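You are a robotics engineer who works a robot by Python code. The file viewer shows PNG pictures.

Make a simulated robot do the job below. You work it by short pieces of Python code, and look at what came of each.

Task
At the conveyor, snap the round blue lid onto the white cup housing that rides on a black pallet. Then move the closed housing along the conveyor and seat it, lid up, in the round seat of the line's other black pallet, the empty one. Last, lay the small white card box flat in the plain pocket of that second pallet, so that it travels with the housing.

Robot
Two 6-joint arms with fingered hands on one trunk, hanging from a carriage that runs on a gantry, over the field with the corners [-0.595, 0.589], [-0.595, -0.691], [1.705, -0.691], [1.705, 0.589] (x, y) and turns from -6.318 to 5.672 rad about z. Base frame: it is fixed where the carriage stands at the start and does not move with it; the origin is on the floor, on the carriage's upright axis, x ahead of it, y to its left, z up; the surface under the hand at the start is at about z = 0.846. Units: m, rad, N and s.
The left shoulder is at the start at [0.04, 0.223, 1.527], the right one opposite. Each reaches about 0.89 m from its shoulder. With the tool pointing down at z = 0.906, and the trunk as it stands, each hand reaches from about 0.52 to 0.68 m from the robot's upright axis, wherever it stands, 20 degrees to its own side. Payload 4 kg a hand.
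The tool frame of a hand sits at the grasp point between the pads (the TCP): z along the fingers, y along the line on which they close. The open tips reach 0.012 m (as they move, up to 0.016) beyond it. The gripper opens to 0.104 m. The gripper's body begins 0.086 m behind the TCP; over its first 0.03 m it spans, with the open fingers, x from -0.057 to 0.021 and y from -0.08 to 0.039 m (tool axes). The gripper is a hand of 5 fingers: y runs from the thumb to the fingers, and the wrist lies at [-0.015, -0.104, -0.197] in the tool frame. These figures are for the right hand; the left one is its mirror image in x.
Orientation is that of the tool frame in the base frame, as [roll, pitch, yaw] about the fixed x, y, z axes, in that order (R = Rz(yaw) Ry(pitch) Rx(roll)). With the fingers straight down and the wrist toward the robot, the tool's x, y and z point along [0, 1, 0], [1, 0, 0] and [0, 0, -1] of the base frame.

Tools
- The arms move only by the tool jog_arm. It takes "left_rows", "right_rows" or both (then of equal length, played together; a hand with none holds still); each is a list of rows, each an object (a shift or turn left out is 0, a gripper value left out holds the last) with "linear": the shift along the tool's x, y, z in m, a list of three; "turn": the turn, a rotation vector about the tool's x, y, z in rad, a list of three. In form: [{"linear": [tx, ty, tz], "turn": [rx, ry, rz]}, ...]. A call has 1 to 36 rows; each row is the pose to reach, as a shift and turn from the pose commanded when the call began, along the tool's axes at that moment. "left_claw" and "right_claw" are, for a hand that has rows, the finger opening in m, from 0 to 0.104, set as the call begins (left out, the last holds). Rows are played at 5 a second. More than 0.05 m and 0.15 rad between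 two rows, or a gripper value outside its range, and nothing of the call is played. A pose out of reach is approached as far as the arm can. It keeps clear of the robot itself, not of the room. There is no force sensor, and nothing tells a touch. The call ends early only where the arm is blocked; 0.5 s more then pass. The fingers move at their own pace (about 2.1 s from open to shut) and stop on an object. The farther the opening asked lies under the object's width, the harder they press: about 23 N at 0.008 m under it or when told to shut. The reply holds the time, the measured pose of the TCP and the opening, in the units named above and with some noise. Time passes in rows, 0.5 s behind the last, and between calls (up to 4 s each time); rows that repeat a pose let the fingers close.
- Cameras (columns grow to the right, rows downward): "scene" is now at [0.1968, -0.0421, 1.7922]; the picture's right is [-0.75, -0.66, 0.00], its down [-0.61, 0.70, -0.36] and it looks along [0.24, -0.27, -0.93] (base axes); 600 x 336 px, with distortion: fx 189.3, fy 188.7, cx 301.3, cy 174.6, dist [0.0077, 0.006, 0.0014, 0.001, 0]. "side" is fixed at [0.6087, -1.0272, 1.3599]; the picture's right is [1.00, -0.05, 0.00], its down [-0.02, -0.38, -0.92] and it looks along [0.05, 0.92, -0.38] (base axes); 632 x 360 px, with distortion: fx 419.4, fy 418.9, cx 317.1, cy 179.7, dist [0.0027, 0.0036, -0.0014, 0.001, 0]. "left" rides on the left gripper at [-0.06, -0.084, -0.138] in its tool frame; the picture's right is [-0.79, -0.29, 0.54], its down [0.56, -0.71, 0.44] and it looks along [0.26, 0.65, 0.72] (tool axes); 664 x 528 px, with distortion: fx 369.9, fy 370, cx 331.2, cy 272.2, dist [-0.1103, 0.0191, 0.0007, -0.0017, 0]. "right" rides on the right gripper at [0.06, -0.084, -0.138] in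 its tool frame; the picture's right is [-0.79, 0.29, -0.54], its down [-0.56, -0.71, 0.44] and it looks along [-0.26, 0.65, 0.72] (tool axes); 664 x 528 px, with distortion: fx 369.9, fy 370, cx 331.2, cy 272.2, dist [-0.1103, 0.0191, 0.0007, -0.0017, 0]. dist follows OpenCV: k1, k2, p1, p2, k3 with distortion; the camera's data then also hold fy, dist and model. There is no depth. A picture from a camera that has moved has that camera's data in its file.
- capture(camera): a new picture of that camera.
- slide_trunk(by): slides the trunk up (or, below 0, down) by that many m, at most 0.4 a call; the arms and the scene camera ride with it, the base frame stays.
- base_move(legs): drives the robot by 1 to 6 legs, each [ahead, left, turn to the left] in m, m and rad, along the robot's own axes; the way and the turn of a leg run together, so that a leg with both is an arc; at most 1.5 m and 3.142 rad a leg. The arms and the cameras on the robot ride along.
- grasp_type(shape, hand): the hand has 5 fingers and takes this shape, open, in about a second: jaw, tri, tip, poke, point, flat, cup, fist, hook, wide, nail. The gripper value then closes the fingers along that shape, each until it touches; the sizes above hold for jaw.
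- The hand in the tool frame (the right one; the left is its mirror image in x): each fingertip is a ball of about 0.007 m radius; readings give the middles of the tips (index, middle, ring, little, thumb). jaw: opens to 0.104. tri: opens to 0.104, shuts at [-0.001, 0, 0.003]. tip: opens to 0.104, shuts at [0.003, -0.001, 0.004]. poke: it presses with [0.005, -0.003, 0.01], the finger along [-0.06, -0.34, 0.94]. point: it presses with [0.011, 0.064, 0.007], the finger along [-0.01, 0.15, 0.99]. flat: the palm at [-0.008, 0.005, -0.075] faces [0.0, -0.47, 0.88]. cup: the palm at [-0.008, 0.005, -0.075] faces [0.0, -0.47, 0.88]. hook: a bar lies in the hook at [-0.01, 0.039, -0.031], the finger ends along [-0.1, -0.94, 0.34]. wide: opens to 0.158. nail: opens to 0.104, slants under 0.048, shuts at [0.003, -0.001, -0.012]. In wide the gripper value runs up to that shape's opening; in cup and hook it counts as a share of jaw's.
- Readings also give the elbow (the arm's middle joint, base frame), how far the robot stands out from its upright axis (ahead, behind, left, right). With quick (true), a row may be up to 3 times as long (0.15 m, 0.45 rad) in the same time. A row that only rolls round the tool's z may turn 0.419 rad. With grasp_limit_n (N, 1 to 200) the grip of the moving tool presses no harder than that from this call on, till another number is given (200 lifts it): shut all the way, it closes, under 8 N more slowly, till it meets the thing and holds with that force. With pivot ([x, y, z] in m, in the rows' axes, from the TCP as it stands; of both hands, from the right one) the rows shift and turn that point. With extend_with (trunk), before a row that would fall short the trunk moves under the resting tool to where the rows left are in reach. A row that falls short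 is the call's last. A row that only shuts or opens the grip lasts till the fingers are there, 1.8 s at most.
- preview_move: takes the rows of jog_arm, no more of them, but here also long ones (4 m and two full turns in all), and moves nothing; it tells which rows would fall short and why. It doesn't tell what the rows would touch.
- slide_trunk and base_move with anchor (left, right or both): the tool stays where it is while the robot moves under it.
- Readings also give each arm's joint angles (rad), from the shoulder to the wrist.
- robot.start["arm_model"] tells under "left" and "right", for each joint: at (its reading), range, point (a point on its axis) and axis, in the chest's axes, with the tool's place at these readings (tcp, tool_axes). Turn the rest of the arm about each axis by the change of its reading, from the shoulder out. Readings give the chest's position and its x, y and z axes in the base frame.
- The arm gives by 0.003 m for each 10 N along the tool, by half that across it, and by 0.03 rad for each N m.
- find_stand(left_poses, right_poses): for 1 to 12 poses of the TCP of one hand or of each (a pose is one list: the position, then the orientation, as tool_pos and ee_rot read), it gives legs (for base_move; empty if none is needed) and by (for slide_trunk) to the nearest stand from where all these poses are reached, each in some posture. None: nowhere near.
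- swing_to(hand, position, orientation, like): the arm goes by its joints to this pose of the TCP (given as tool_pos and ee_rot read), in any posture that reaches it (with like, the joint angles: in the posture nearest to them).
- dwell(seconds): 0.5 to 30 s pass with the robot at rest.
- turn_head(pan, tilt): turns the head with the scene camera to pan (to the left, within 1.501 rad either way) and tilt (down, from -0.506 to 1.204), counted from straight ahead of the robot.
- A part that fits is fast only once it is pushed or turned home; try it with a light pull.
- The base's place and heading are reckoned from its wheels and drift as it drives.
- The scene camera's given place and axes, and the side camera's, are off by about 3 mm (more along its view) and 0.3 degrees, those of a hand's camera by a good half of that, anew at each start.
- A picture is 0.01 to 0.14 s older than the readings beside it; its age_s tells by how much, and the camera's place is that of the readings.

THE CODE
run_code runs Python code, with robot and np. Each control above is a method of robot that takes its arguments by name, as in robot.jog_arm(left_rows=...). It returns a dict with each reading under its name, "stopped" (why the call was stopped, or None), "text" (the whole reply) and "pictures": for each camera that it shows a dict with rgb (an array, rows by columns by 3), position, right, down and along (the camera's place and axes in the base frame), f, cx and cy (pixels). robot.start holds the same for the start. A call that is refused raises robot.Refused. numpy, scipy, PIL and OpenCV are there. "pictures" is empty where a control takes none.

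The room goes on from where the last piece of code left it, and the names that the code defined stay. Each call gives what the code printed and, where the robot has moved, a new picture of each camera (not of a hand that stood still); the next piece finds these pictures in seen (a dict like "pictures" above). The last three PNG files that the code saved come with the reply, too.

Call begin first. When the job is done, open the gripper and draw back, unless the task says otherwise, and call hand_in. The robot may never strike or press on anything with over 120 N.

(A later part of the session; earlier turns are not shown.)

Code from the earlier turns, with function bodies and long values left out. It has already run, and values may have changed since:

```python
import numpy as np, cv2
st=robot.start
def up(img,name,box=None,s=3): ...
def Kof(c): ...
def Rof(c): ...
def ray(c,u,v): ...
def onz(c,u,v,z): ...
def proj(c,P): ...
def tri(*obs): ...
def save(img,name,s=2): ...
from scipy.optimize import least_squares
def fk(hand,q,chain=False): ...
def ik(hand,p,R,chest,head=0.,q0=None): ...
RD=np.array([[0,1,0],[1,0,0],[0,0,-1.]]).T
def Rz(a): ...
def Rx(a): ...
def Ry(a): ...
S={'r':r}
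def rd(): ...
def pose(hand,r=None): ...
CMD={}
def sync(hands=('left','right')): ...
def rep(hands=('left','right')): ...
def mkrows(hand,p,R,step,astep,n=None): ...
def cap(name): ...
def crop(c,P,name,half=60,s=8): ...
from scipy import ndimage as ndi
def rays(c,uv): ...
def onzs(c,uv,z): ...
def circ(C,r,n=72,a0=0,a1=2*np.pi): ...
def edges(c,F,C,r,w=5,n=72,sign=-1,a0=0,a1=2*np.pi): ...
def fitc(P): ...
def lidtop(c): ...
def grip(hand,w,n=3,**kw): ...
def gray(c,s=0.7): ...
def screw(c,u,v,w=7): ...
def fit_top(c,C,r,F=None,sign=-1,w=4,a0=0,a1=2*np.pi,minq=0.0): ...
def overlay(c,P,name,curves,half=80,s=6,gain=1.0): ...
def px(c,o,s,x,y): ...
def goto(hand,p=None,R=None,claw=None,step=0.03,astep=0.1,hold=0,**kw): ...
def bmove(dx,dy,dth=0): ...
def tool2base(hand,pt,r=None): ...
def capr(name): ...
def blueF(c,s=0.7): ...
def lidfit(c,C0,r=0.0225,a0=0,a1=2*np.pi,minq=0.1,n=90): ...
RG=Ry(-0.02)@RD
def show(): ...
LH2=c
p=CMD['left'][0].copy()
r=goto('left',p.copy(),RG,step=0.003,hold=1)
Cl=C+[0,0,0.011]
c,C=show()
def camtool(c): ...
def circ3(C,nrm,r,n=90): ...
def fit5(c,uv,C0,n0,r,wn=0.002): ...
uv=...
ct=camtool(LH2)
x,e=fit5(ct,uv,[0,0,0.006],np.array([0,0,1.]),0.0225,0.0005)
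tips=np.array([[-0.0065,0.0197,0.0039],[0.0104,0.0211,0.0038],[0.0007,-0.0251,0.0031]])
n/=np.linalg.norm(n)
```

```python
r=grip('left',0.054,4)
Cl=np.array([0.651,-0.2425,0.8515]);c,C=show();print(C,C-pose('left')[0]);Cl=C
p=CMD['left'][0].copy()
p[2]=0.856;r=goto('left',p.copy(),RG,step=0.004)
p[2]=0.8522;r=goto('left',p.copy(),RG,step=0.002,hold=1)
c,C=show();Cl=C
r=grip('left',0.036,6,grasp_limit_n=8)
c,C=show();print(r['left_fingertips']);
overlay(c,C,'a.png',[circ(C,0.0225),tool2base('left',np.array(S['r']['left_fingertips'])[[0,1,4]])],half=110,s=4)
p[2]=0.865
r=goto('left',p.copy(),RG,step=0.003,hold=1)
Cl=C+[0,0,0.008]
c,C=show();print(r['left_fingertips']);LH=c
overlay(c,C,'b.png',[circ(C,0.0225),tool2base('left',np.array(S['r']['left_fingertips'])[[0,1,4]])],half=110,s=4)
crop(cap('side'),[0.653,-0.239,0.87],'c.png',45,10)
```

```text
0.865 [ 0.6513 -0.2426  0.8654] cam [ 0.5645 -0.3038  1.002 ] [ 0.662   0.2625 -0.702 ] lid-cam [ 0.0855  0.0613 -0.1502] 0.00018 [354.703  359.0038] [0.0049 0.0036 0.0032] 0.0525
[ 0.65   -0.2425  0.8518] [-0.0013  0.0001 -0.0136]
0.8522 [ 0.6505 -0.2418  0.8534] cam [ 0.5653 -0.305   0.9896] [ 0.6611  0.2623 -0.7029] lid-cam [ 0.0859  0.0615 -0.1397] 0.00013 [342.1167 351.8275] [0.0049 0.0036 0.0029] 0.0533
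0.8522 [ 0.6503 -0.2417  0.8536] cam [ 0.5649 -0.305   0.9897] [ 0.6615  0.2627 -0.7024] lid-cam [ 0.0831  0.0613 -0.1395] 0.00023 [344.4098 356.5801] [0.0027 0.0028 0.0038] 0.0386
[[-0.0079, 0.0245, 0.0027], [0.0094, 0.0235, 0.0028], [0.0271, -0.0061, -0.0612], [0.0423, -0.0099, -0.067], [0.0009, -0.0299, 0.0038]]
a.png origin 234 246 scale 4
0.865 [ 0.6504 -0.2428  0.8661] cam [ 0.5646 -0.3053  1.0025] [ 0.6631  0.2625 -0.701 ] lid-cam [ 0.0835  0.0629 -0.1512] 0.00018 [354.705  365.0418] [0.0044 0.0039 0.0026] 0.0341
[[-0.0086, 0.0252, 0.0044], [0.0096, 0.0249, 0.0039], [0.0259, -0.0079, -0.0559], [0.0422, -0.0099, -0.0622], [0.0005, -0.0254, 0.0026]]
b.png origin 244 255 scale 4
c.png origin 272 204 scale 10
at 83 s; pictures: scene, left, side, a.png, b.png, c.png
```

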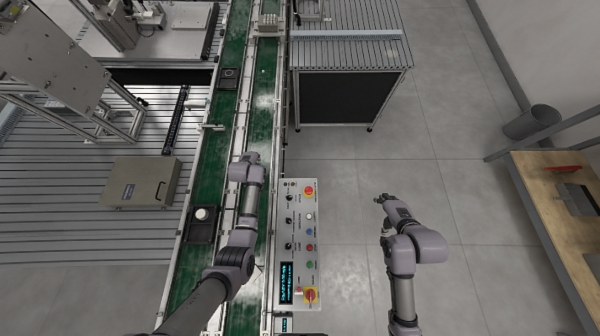

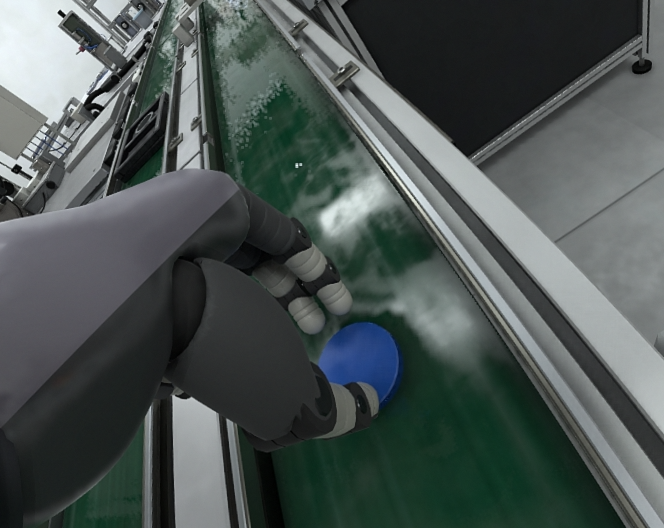

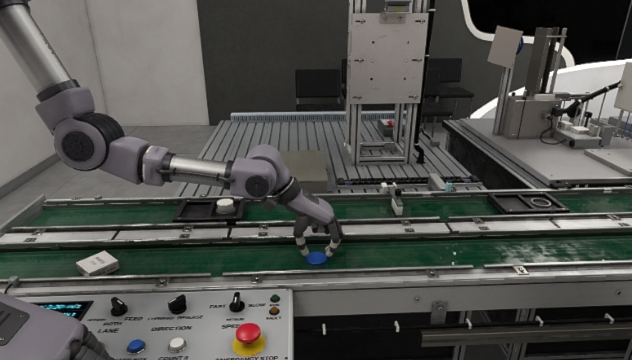

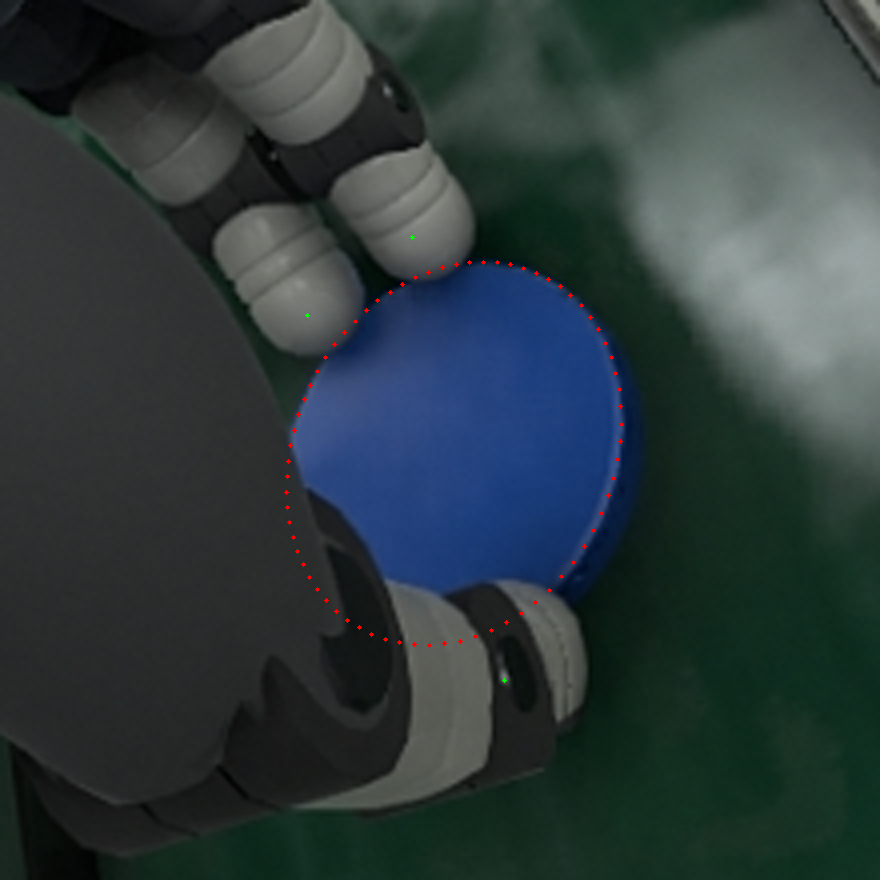

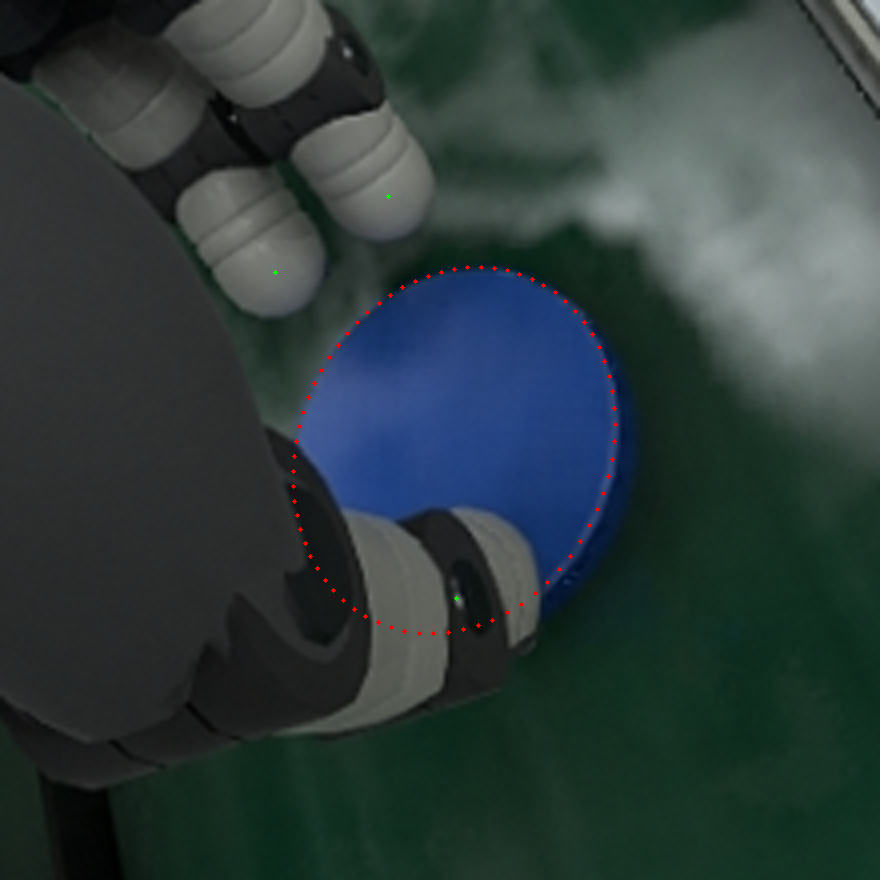

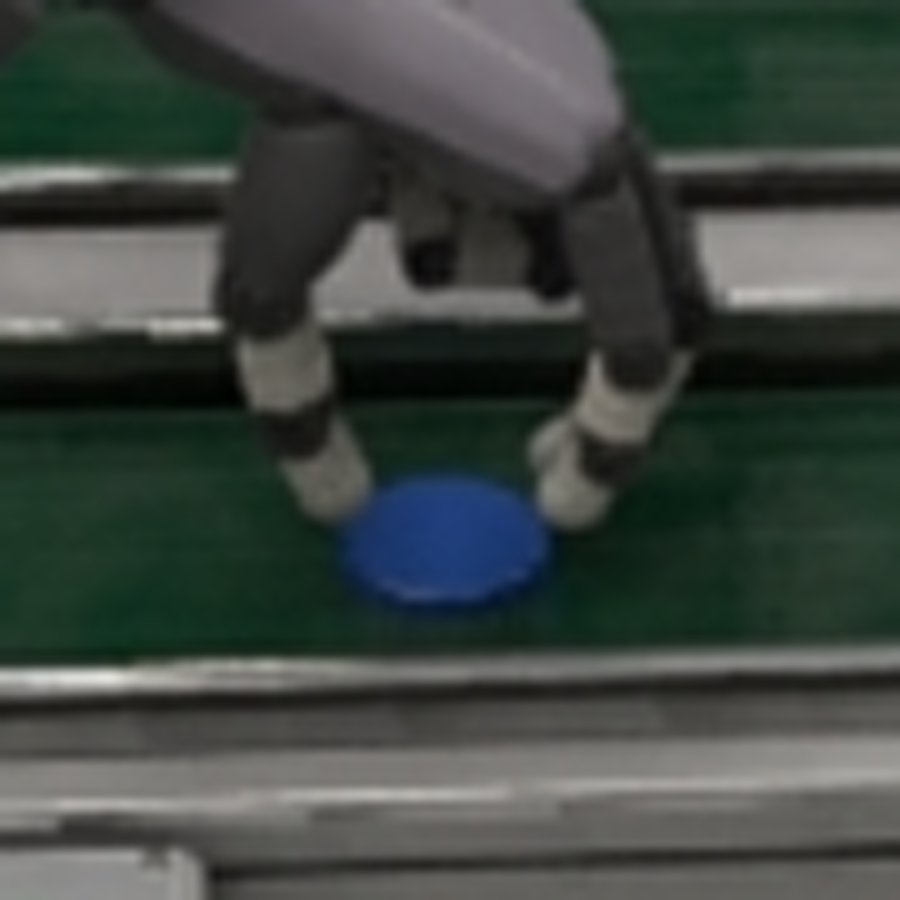

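```python
r=grip('left',0.056,3)
p=CMD['left'][0].copy();p[2]=0.90
r=goto('left',p.copy(),RG,step=0.015)
S['r']=robot.grasp_type(shape='nail',hand='left')
for w in (0.048,0.052,0.056,0.048):
    r=grip('left',w,10);print(w,r['left_grip_width'],np.array(r['left_fingertips'])[[0,4]].tolist())
c=capr('left');x,e=fitc(onzs(c,lidtop(c),0.8515));Cl=np.r_[x[:2],0.8515];c,C=show();print(C)
overlay(c,C,'b.png',[circ(C,0.0225),tool2base('left',np.array(S['r']['left_fingertips'])[[0,1,4]])],half=110,s=4)
crop(cap('side'),[0.653,-0.239,0.89],'c.png',45,10)
print(S['r']['text'])
```

```text
0.048 0.0478 [[-0.0088, 0.0315, -0.0109], [-0.0012, -0.0317, -0.0132]]
0.052 0.0518 [[-0.0094, 0.0332, -0.0096], [0.0002, -0.0339, -0.0104]]
0.056 0.0557 [[-0.009, 0.0341, -0.007], [0.0, -0.0368, -0.0078]]
0.048 0.0485 [[-0.0088, 0.0298, -0.0119], [-0.0002, -0.0319, -0.0134]]
0.9 [ 0.6492 -0.2432  0.9012] cam [ 0.5637 -0.3048  1.0366] [ 0.6625  0.261  -0.7021] lid-cam [ 0.082   0.0611 -0.183 ] 0.00018 [386.9167 381.3082] [-0.0119 -0.0471 -0.0134] 0.0485
[ 0.6457 -0.2437  0.8536]
b.png origin 276 271 scale 4
c.png origin 272 196 scale 10
time_s: 97.1
left_tool_pos: [0.6492, -0.2432, 0.9012]
left_ee_rot: [3.119, -0.006, 1.573]
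left_grip_width: 0.0485
left_shape: nail
left_fingertips: [[-0.0088, 0.0298, -0.0119], [0.0102, -0.0042, -0.0471], [0.0254, -0.0074, -0.0549], [0.0422, -0.0099, -0.0622], [-0.0002, -0.0319, -0.0134]]
left_joint angles: [0.3, -0.113, 0.0, 1.25, -0.143, -0.885, 0.049]
left_elbow: [0.2323, -0.2764, 1.1322]
right_tool_pos: [0.3884, -0.7446, 1.02]
right_ee_rot: [3.14, -0.005, 1.569]
right_grip_width: 0.1039
right_shape: jaw
right_fingertips: [[0.0113, 0.0581, 0.0028], [-0.0095, 0.0587, 0.0042], [-0.031, 0.0594, 0.0001], [-0.0549, 0.055, -0.0181], [-0.0001, -0.0592, 0.0022]]
right_joint angles: [-0.435, 0.098, 0.0, 2.405, 0.051, -1.321, 0.075]
right_elbow: [-0.0192, -0.7182, 1.1211]
left joints allow a turn about the tool's z of: [1.396, -0.524]
trunk travel left (down, up): [-0.62, 0.18]
robot x, y, heading: [0.0668, -0.463, -0.003]
stands out: [0.656, 0.142, 0.284, 0.345]
chest position: [0.0615, -0.4608, 1.447]
chest axes: [[1.0, 0.0008, 0.0], [-0.0008, 1.0, 0.0], [0.0, 0.0, 1.0]]
head pan, tilt: [0.0, 1.201]
at 97 s; pictures: scene, left, side, b.png, c.png
```

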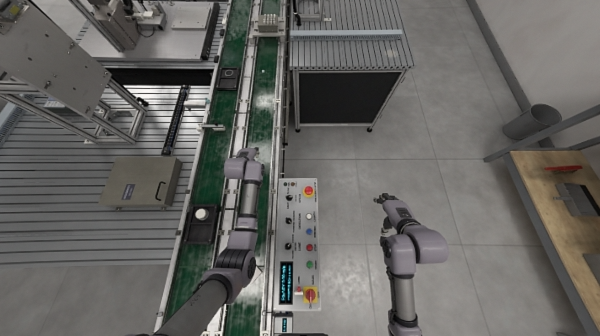

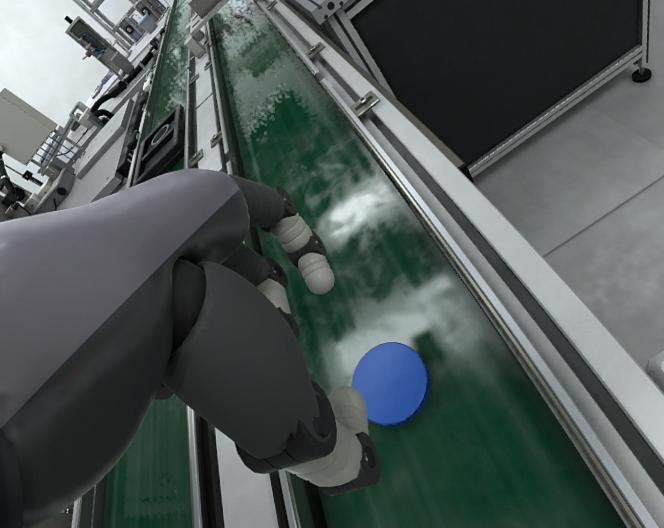

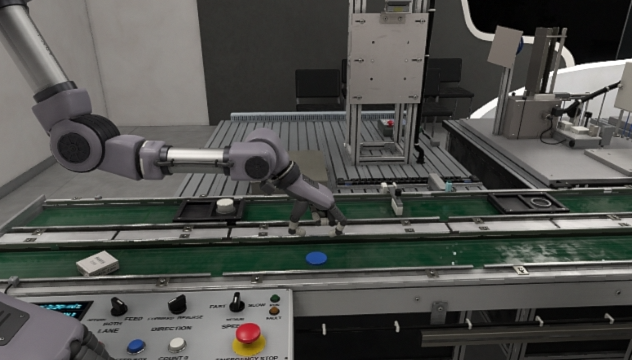

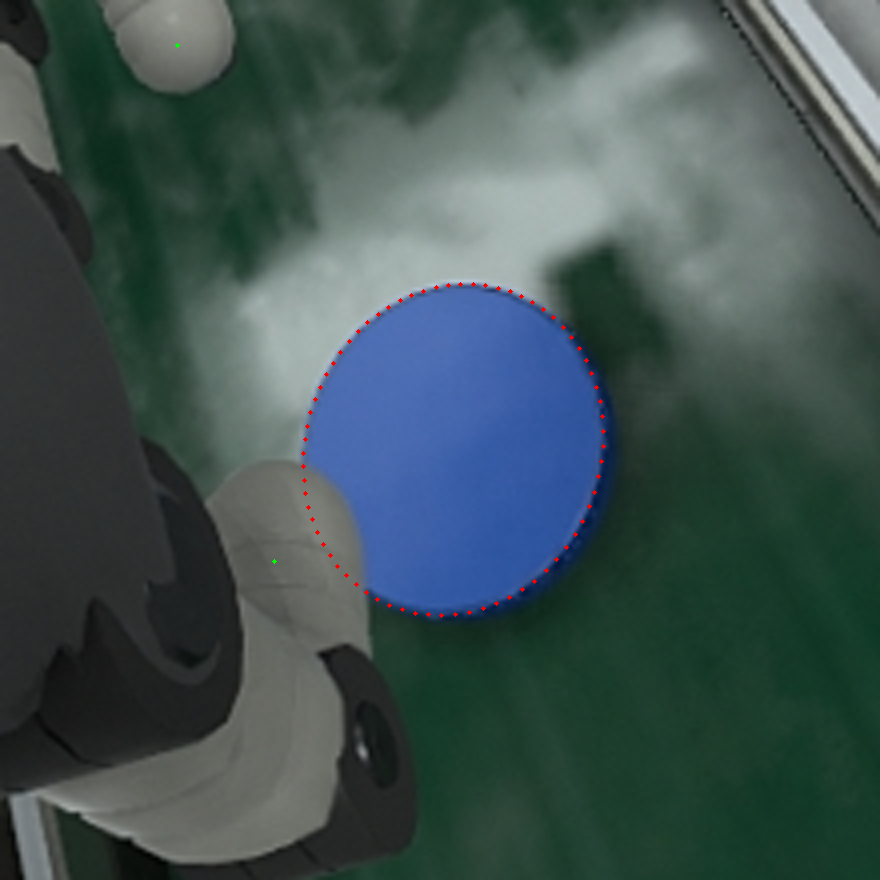

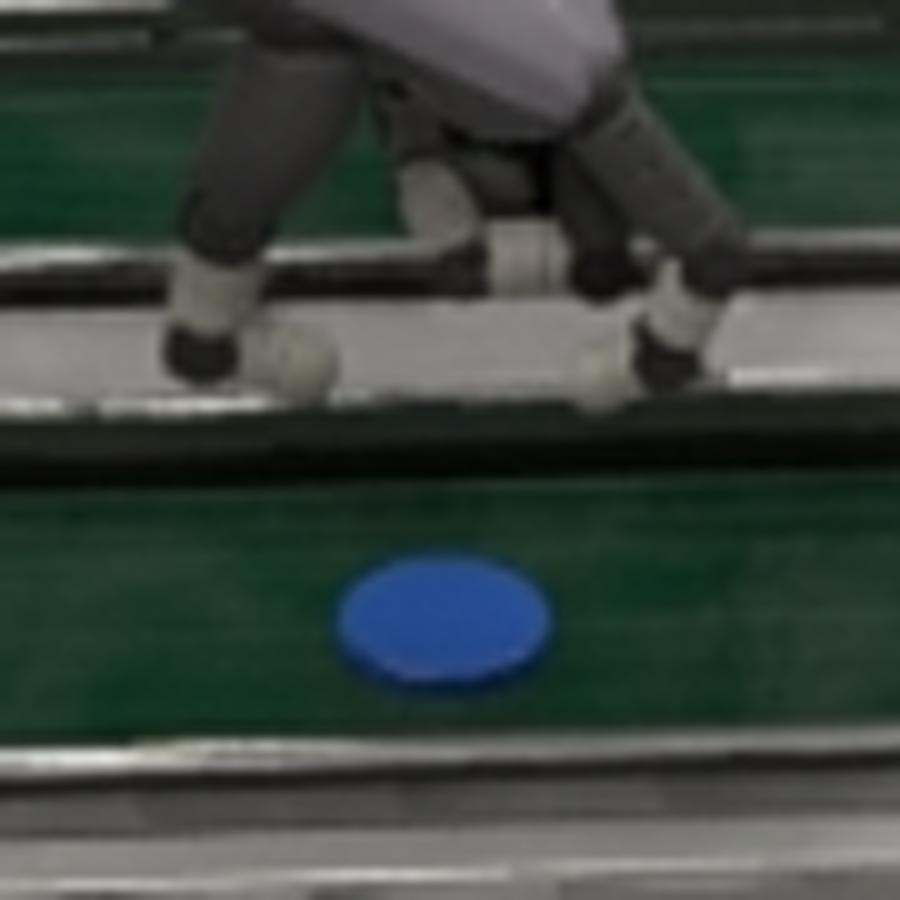

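```python
def lidtool(c,C0):
    C,e=lidfit(c,C0)
    Rt=Rof(camtool(c))@Rof(c).T   # base->tool rotation through the camera
    return C,Rt@(C-c['position'])+np.array([-0.06,-0.084,-0.138]),e
def show():
    global Cl
    c=capr('left');C,T,e=lidtool(c,Cl)
    print(CMD['left'][0].round(4),'tcp',pose('left')[0],'camz',c['position'][2],'lid in tool',T,round(e,5),proj(c,C)[0].round(1),S['r']['left_grip_width'],np.array(S['r']['left_fingertips'])[[0,4]].tolist())
    return c,C
p=CMD['left'][0].copy()+[-0.0035,0.0063,0]
p[2]=0.86;r=goto('left',p.copy(),RG,claw=0.052,step=0.01,hold=1)
Cl=np.array([0.6466,-0.243,0.8515]);c,C=show()
p[2]=0.852;r=goto('left',p.copy(),RG,step=0.004,hold=1);c,C=show()
overlay(c,C,'b.png',[circ(C,0.0225),tool2base('left',np.array(S['r']['left_fingertips'])[[0,1,4]])],half=110,s=4)
crop(cap('side'),[0.653,-0.239,0.87],'c.png',45,10)
```

```text
[ 0.6462 -0.2375  0.86  ] tcp [ 0.6464 -0.2363  0.8599] camz 0.9966 lid in tool [-0.005  -0.0018  0.0087] 0.00015 [358.1 350.1] 0.052 [[-0.0093, 0.0318, -0.009], [0.0002, -0.0338, -0.0098]]
[ 0.6462 -0.2375  0.852 ] tcp [ 0.6463 -0.2373  0.8518] camz 0.9884 lid in tool [-0.0052 -0.002   0.0004] 0.0001 [349.7 344.9] 0.052 [[-0.0093, 0.0318, -0.009], [0.0002, -0.0338, -0.0098]]
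b.png origin 239 234 scale 4
c.png origin 272 204 scale 10
at 99 s; pictures: scene, left, side, b.png, c.png
```

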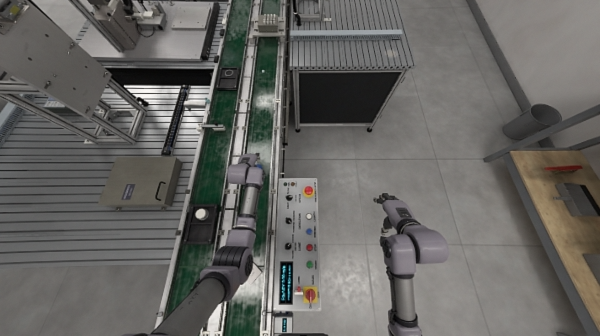

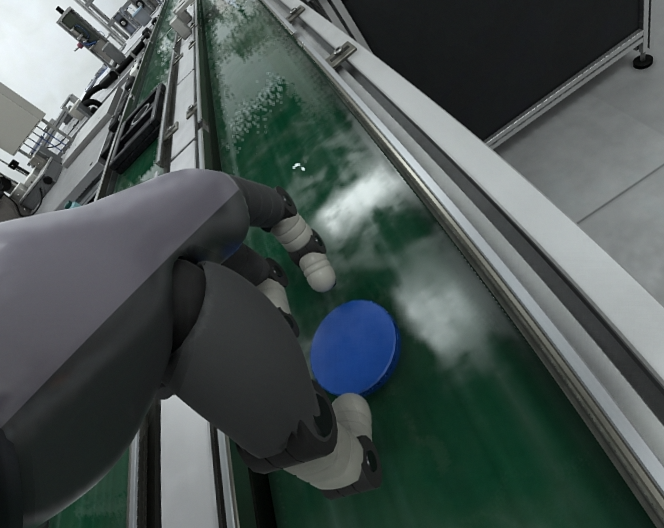

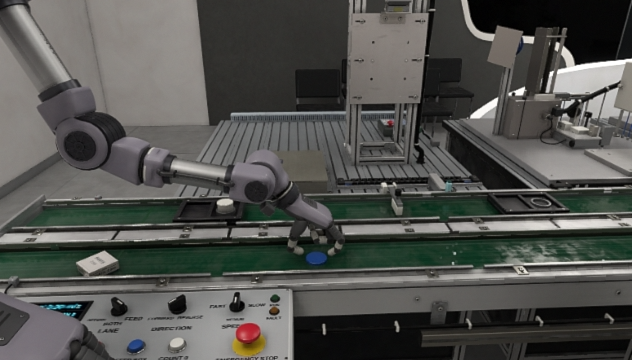

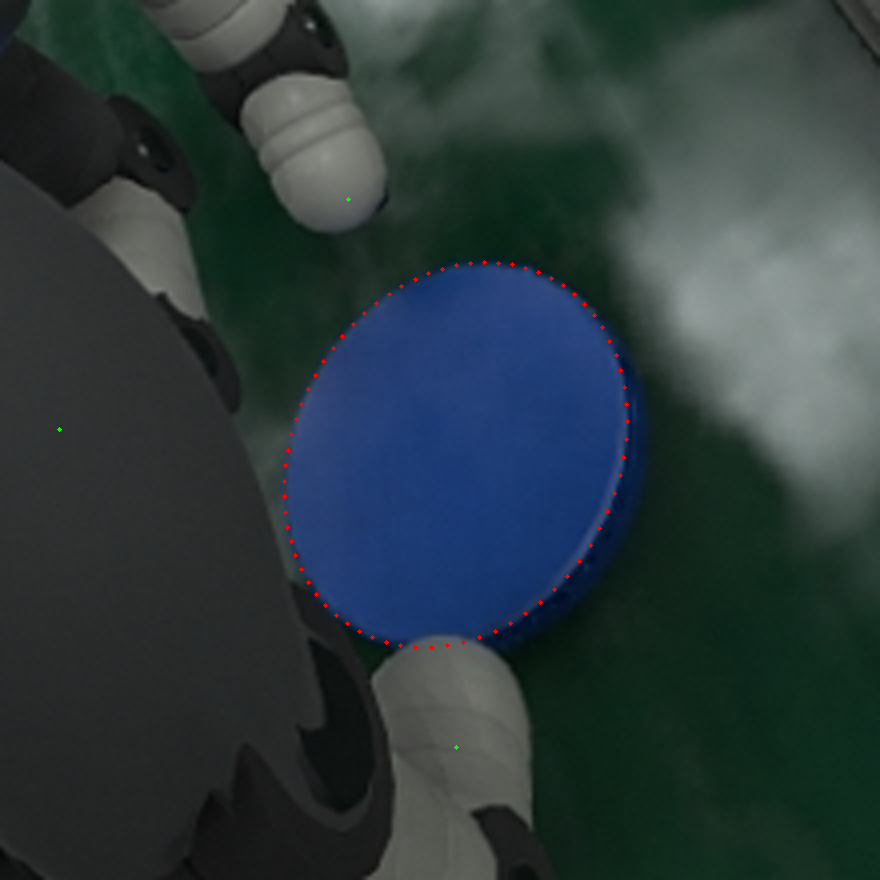

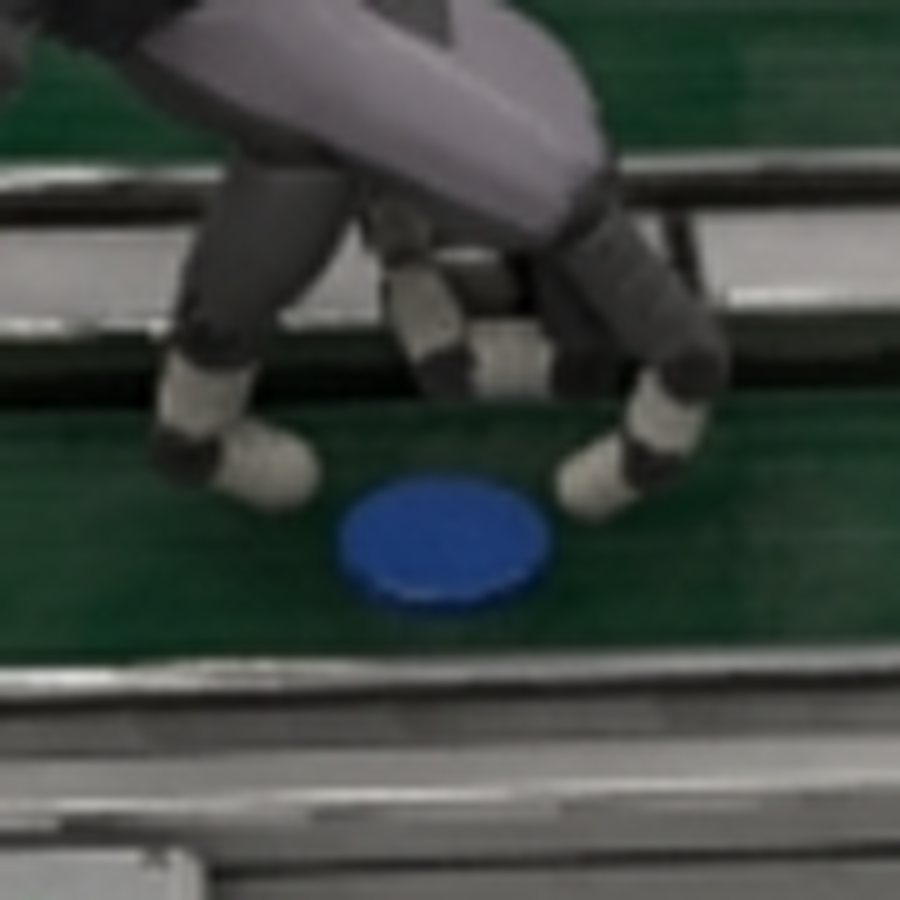

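```python
p=CMD['left'][0].copy()+[-0.001,-0.0005,0]
for z in (0.846,0.844,0.8425,0.841,0.8395):
    p[2]=z;r=goto('left',p.copy(),RG,step=0.003,hold=1);c,C=show()
overlay(c,C,'b.png',[circ(C,0.0225),tool2base('left',np.array(S['r']['left_fingertips'])[[0,1,4]])],half=110,s=4)
crop(cap('side'),[0.653,-0.239,0.87],'c.png',45,10)
```

```text
[ 0.6452 -0.238   0.846 ] tcp [ 0.646  -0.2373  0.8485] camz 0.9827 lid in tool [-0.0053 -0.001  -0.0051] 0.00013 [342.8 339.4] 0.052 [[-0.0093, 0.0318, -0.009], [0.0002, -0.0338, -0.0098]]
[ 0.6452 -0.238   0.844 ] tcp [ 0.6452 -0.2367  0.8438] camz 0.9808 lid in tool [-0.0049 -0.     -0.0061] 0.0002 [340.4 337.4] 0.052 [[-0.0093, 0.0318, -0.009], [0.0002, -0.0338, -0.0098]]
[ 0.6452 -0.238   0.8425] tcp [ 0.6459 -0.2371  0.8428] camz 0.9778 lid in tool [-0.0049 -0.0001 -0.008 ] 0.00017 [338.  336.3] 0.052 [[-0.0093, 0.0318, -0.009], [0.0002, -0.0338, -0.0098]]
[ 0.6452 -0.238   0.841 ] tcp [ 0.6462 -0.2384  0.8421] camz 0.9784 lid in tool [-0.0039 -0.0001 -0.009 ] 0.00016 [335.  336.8] 0.052 [[-0.0093, 0.0318, -0.009], [0.0002, -0.0338, -0.0098]]
[ 0.6452 -0.238   0.8395] tcp [ 0.6471 -0.2376  0.8416] camz 0.9778 lid in tool [-0.0047 -0.0007 -0.0097] 0.00014 [336.  336.4] 0.052 [[-0.0093, 0.0318, -0.009], [0.0002, -0.0338, -0.0098]]
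b.png origin 225 226 scale 4
c.png origin 272 204 scale 10
at 103 s; pictures: scene, left, side, b.png, c.png
```

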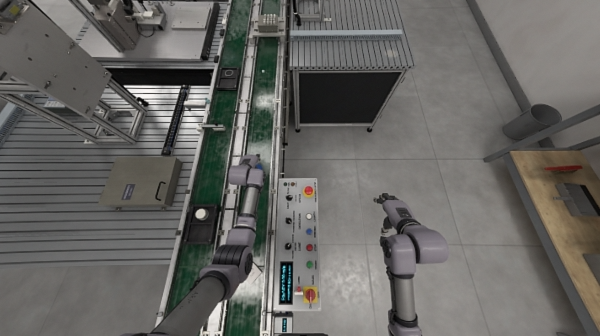

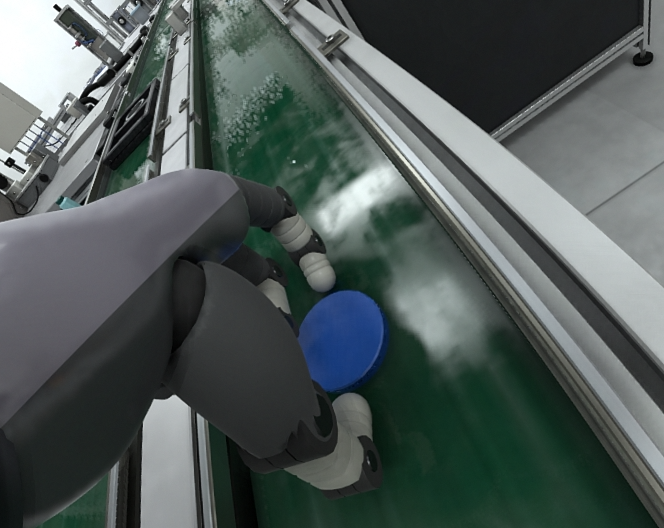

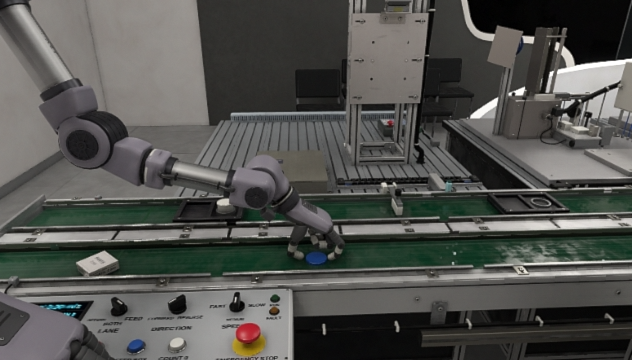

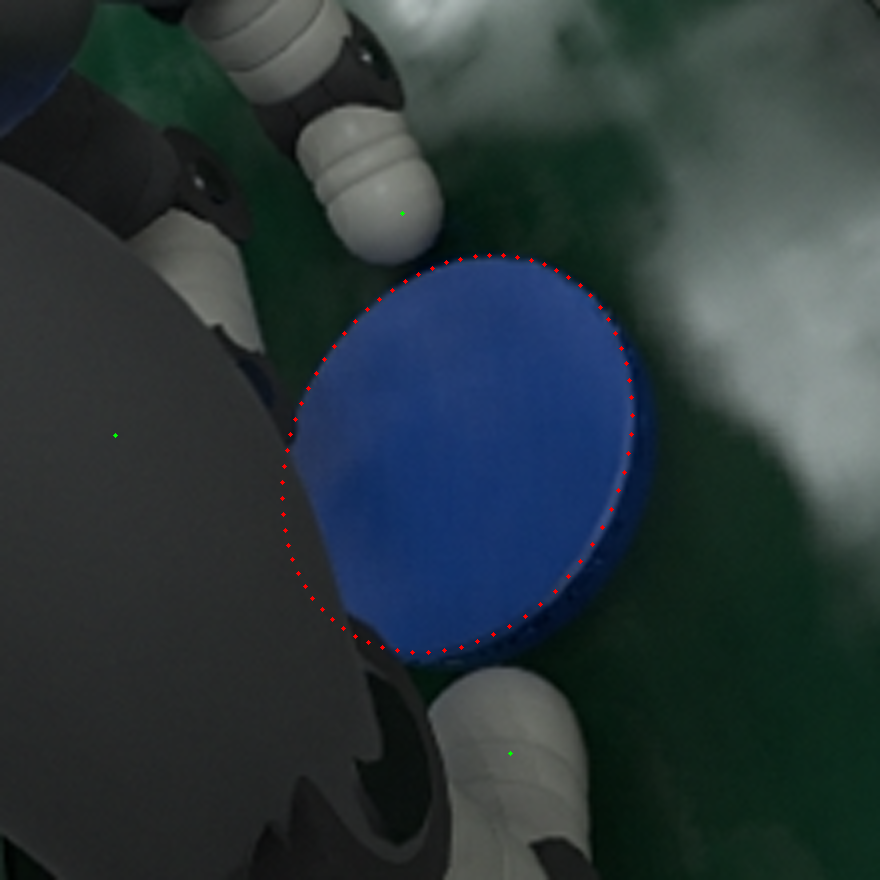

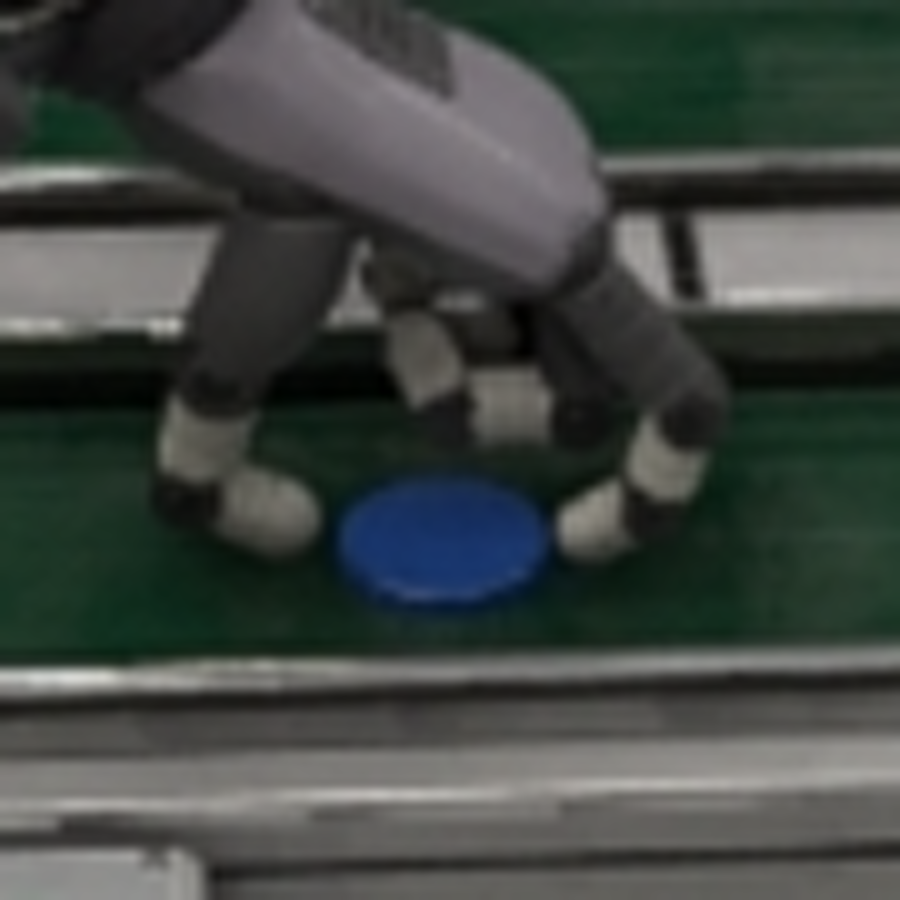

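```python
p[2]=0.8375;r=goto('left',p.copy(),RG,claw=0.047,step=0.001,hold=2);c,C=show()
r=grip('left',0.0,8,grasp_limit_n=5);c,C=show()
overlay(c,C,'a.png',[circ(C,0.0225),tool2base('left',np.array(S['r']['left_fingertips'])[[0,1,4]])],half=110,s=4)
p[2]=0.850;r=goto('left',p.copy(),RG,step=0.006,hold=1);Cl=C+[0,0,0.011];c,C=show()
overlay(c,C,'b.png',[circ(C,0.0225),tool2base('left',np.array(S['r']['left_fingertips'])[[0,1,4]])],half=110,s=4)
crop(cap('side'),[0.653,-0.239,0.87],'c.png',45,10)
```

```text
[ 0.6452 -0.238   0.8375] tcp [ 0.6466 -0.2369  0.839 ] camz 0.9753 lid in tool [-0.0039 -0.0015 -0.0114] 0.00025 [333.  337.6] 0.0418 [[-0.0086, 0.0273, -0.0116], [0.0005, -0.0303, -0.0133]]
[ 0.6452 -0.238   0.8375] tcp [ 0.6465 -0.2369  0.8393] camz 0.9755 lid in tool [-0.0038 -0.0013 -0.0113] 0.00026 [332.7 337.5] 0.0403 [[-0.0082, 0.026, -0.0117], [-0.0005, -0.0285, -0.013]]
a.png origin 222 227 scale 4
[ 0.6452 -0.238   0.85  ] tcp [ 0.6448 -0.2383  0.8503] camz 0.9853 lid in tool [-0.0006  0.0076  0.0022] 0.00073 [337.4 334.3] 0.0404 [[-0.0082, 0.026, -0.0117], [-0.0005, -0.0285, -0.013]]
b.png origin 227 224 scale 4
c.png origin 272 204 scale 10
at 108 s; pictures: scene, left, side, a.png, b.png, c.png
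```

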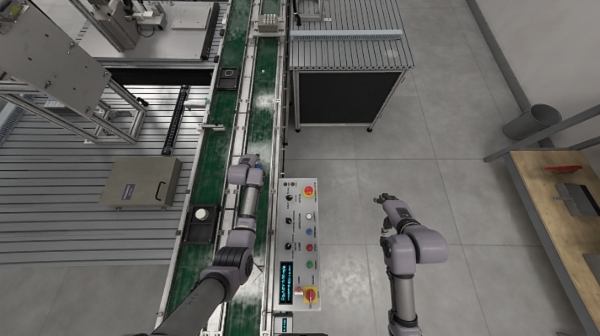

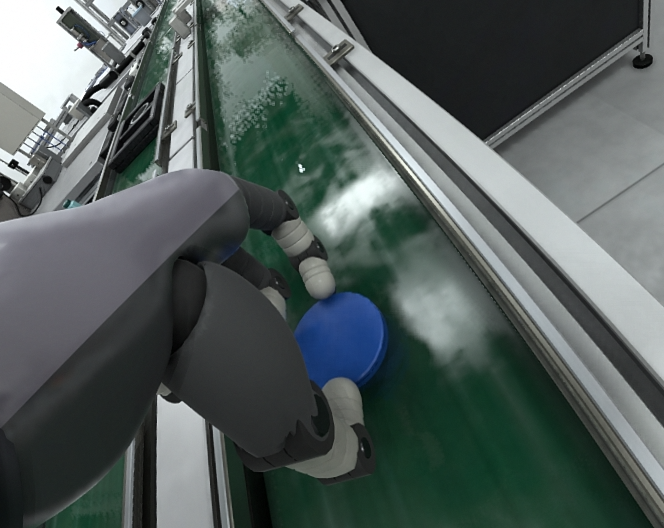

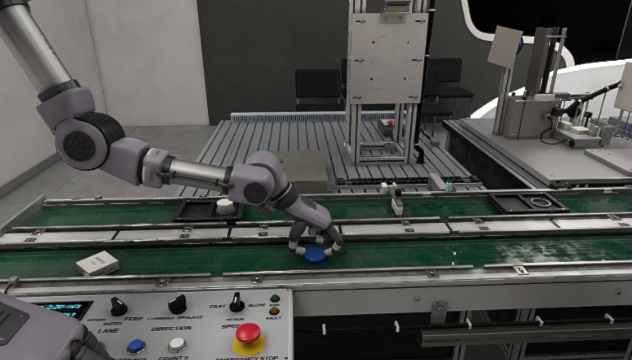

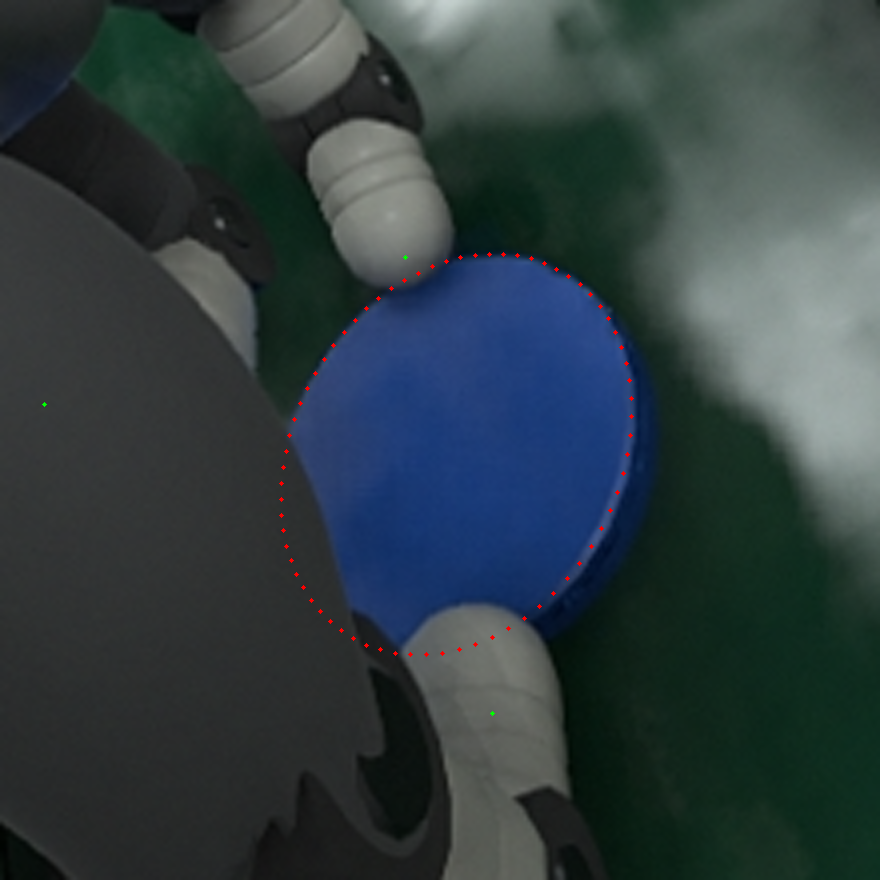

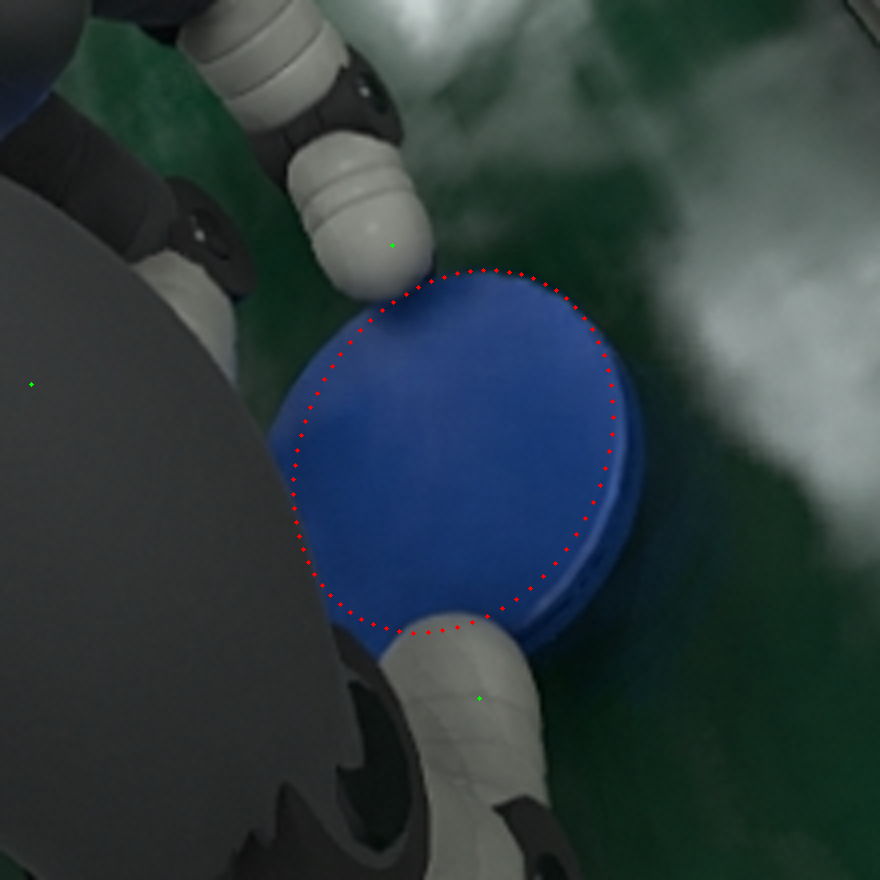

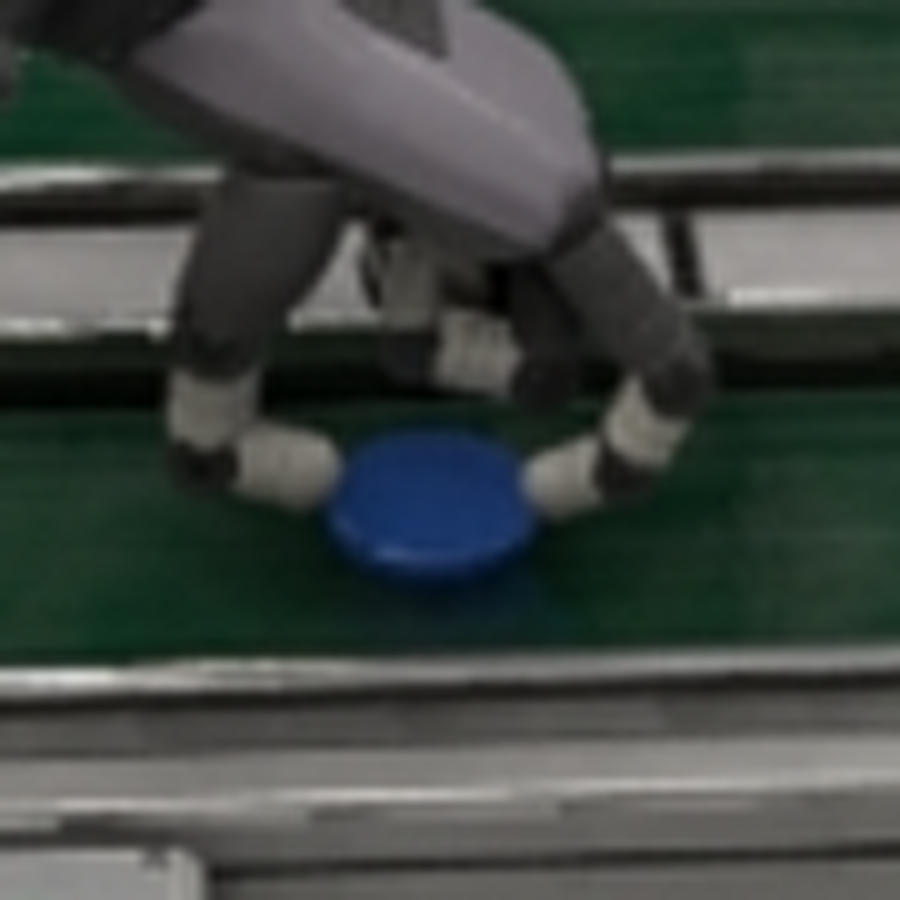

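```python
def frame(nrm):
    nrm=np.array(nrm,float)/np.linalg.norm(nrm);a=np.cross([0,1,0],nrm);a/=np.linalg.norm(a);return a,np.cross(nrm,a),nrm
def arc3(C,nrm,r,t):
    a,b,n=frame(nrm);return np.array(C)+r*(np.cos(t)[:,None]*a+np.sin(t)[:,None]*b)
def edges3(c,F,C,nrm,r,t,w,sign=-1):
    P=proj(c,arc3(C,nrm,r,t));Q=proj(c,arc3(C,nrm,r*1.02,t));T=proj(c,arc3(C,nrm,r,t+.01))-P
    T/=np.linalg.norm(T,axis=1)[:,None];N=np.c_[T[:,1],-T[:,0]];N*=np.sign(((Q-P)*N).sum(1))[:,None]
    s=np.arange(-w,w+.01,.1);out=[];g=[]
    for p_,nn in zip(P,N):
        xy=p_+s[:,None]*nn
        v=ndi.map_coordinates(F,[xy[:,1],xy[:,0]],order=3,mode='nearest',prefilter=False)
        d=sign*np.gradient(v)*10;i=np.argmax(d);out.append(xy[i]);g.append(d[i])
    return np.array(out),np.array(g)
TN=np.radians(np.r_[np.arange(28,72,2),np.arange(122,236,2)])
def lid5(c,x0,t=TN,r=0.0225,name=None):
    ct=camtool(c);I=c['rgb'].astype(float);F=ndi.gaussian_filter(I[...,2]-0.5*I[...,0]-0.3*I[...,1],0.7)
    x=np.array(x0,float);o=ct['position']
    for it,w in enumerate((6,4,2,2)):
        uv,g=edges3(ct,F,x[:3],[x[3],x[4],1],r,t,w);d=rays(ct,uv)
        def f(y):
            n=np.array([y[3],y[4],1]);tt=((y[:3]-o)@n)/(d@n);P=o+d*tt[:,None]
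            return np.r_[np.linalg.norm(P-y[:3],axis=1)-r,0.001*(y[3:]-x0[3:])]
        s=least_squares(f,x,x_scale=[.001,.001,.001,.02,.02],loss='soft_l1',f_scale=0.00015);x=s.x
    if name: overlay(ct,x[:3],name,[arc3(x[:3],[x[3],x[4],1],r,np.linspace(0,6.28,90)),ct['position']+rays(ct,uv)*0.17],half=80,s=6)
    return x,np.std(s.fun)
p[2]=0.875;r=goto('left',p.copy(),RG,step=0.008,hold=1)
c=capr('left');x,e=lid5(c,np.array([-0.004,-0.002,-0.010,0.1,0]),name='a.png');print(x,e,r['left_grip_width'])
p[2]=0.90;r=goto('left',p.copy(),RG,step=0.008,hold=1)
c=capr('left');x,e=lid5(c,x,name='b.png');print(x,e,r['left_grip_width'])
crop(cap('side'),[0.653,-0.239,0.91],'c.png',45,10)
```

```text
a.png origin 257 260 scale 6
[-0.0047 -0.0032 -0.0102  0.1028  0.1119] 0.00031019211104896076 0.0404
b.png origin 256 260 scale 6
[-0.0048 -0.0038 -0.0115  0.0778  0.089 ] 0.000382849906318526 0.0404
c.png origin 272 188 scale 10
at 110 s; pictures: scene, left, side, a.png, b.png, c.png
```

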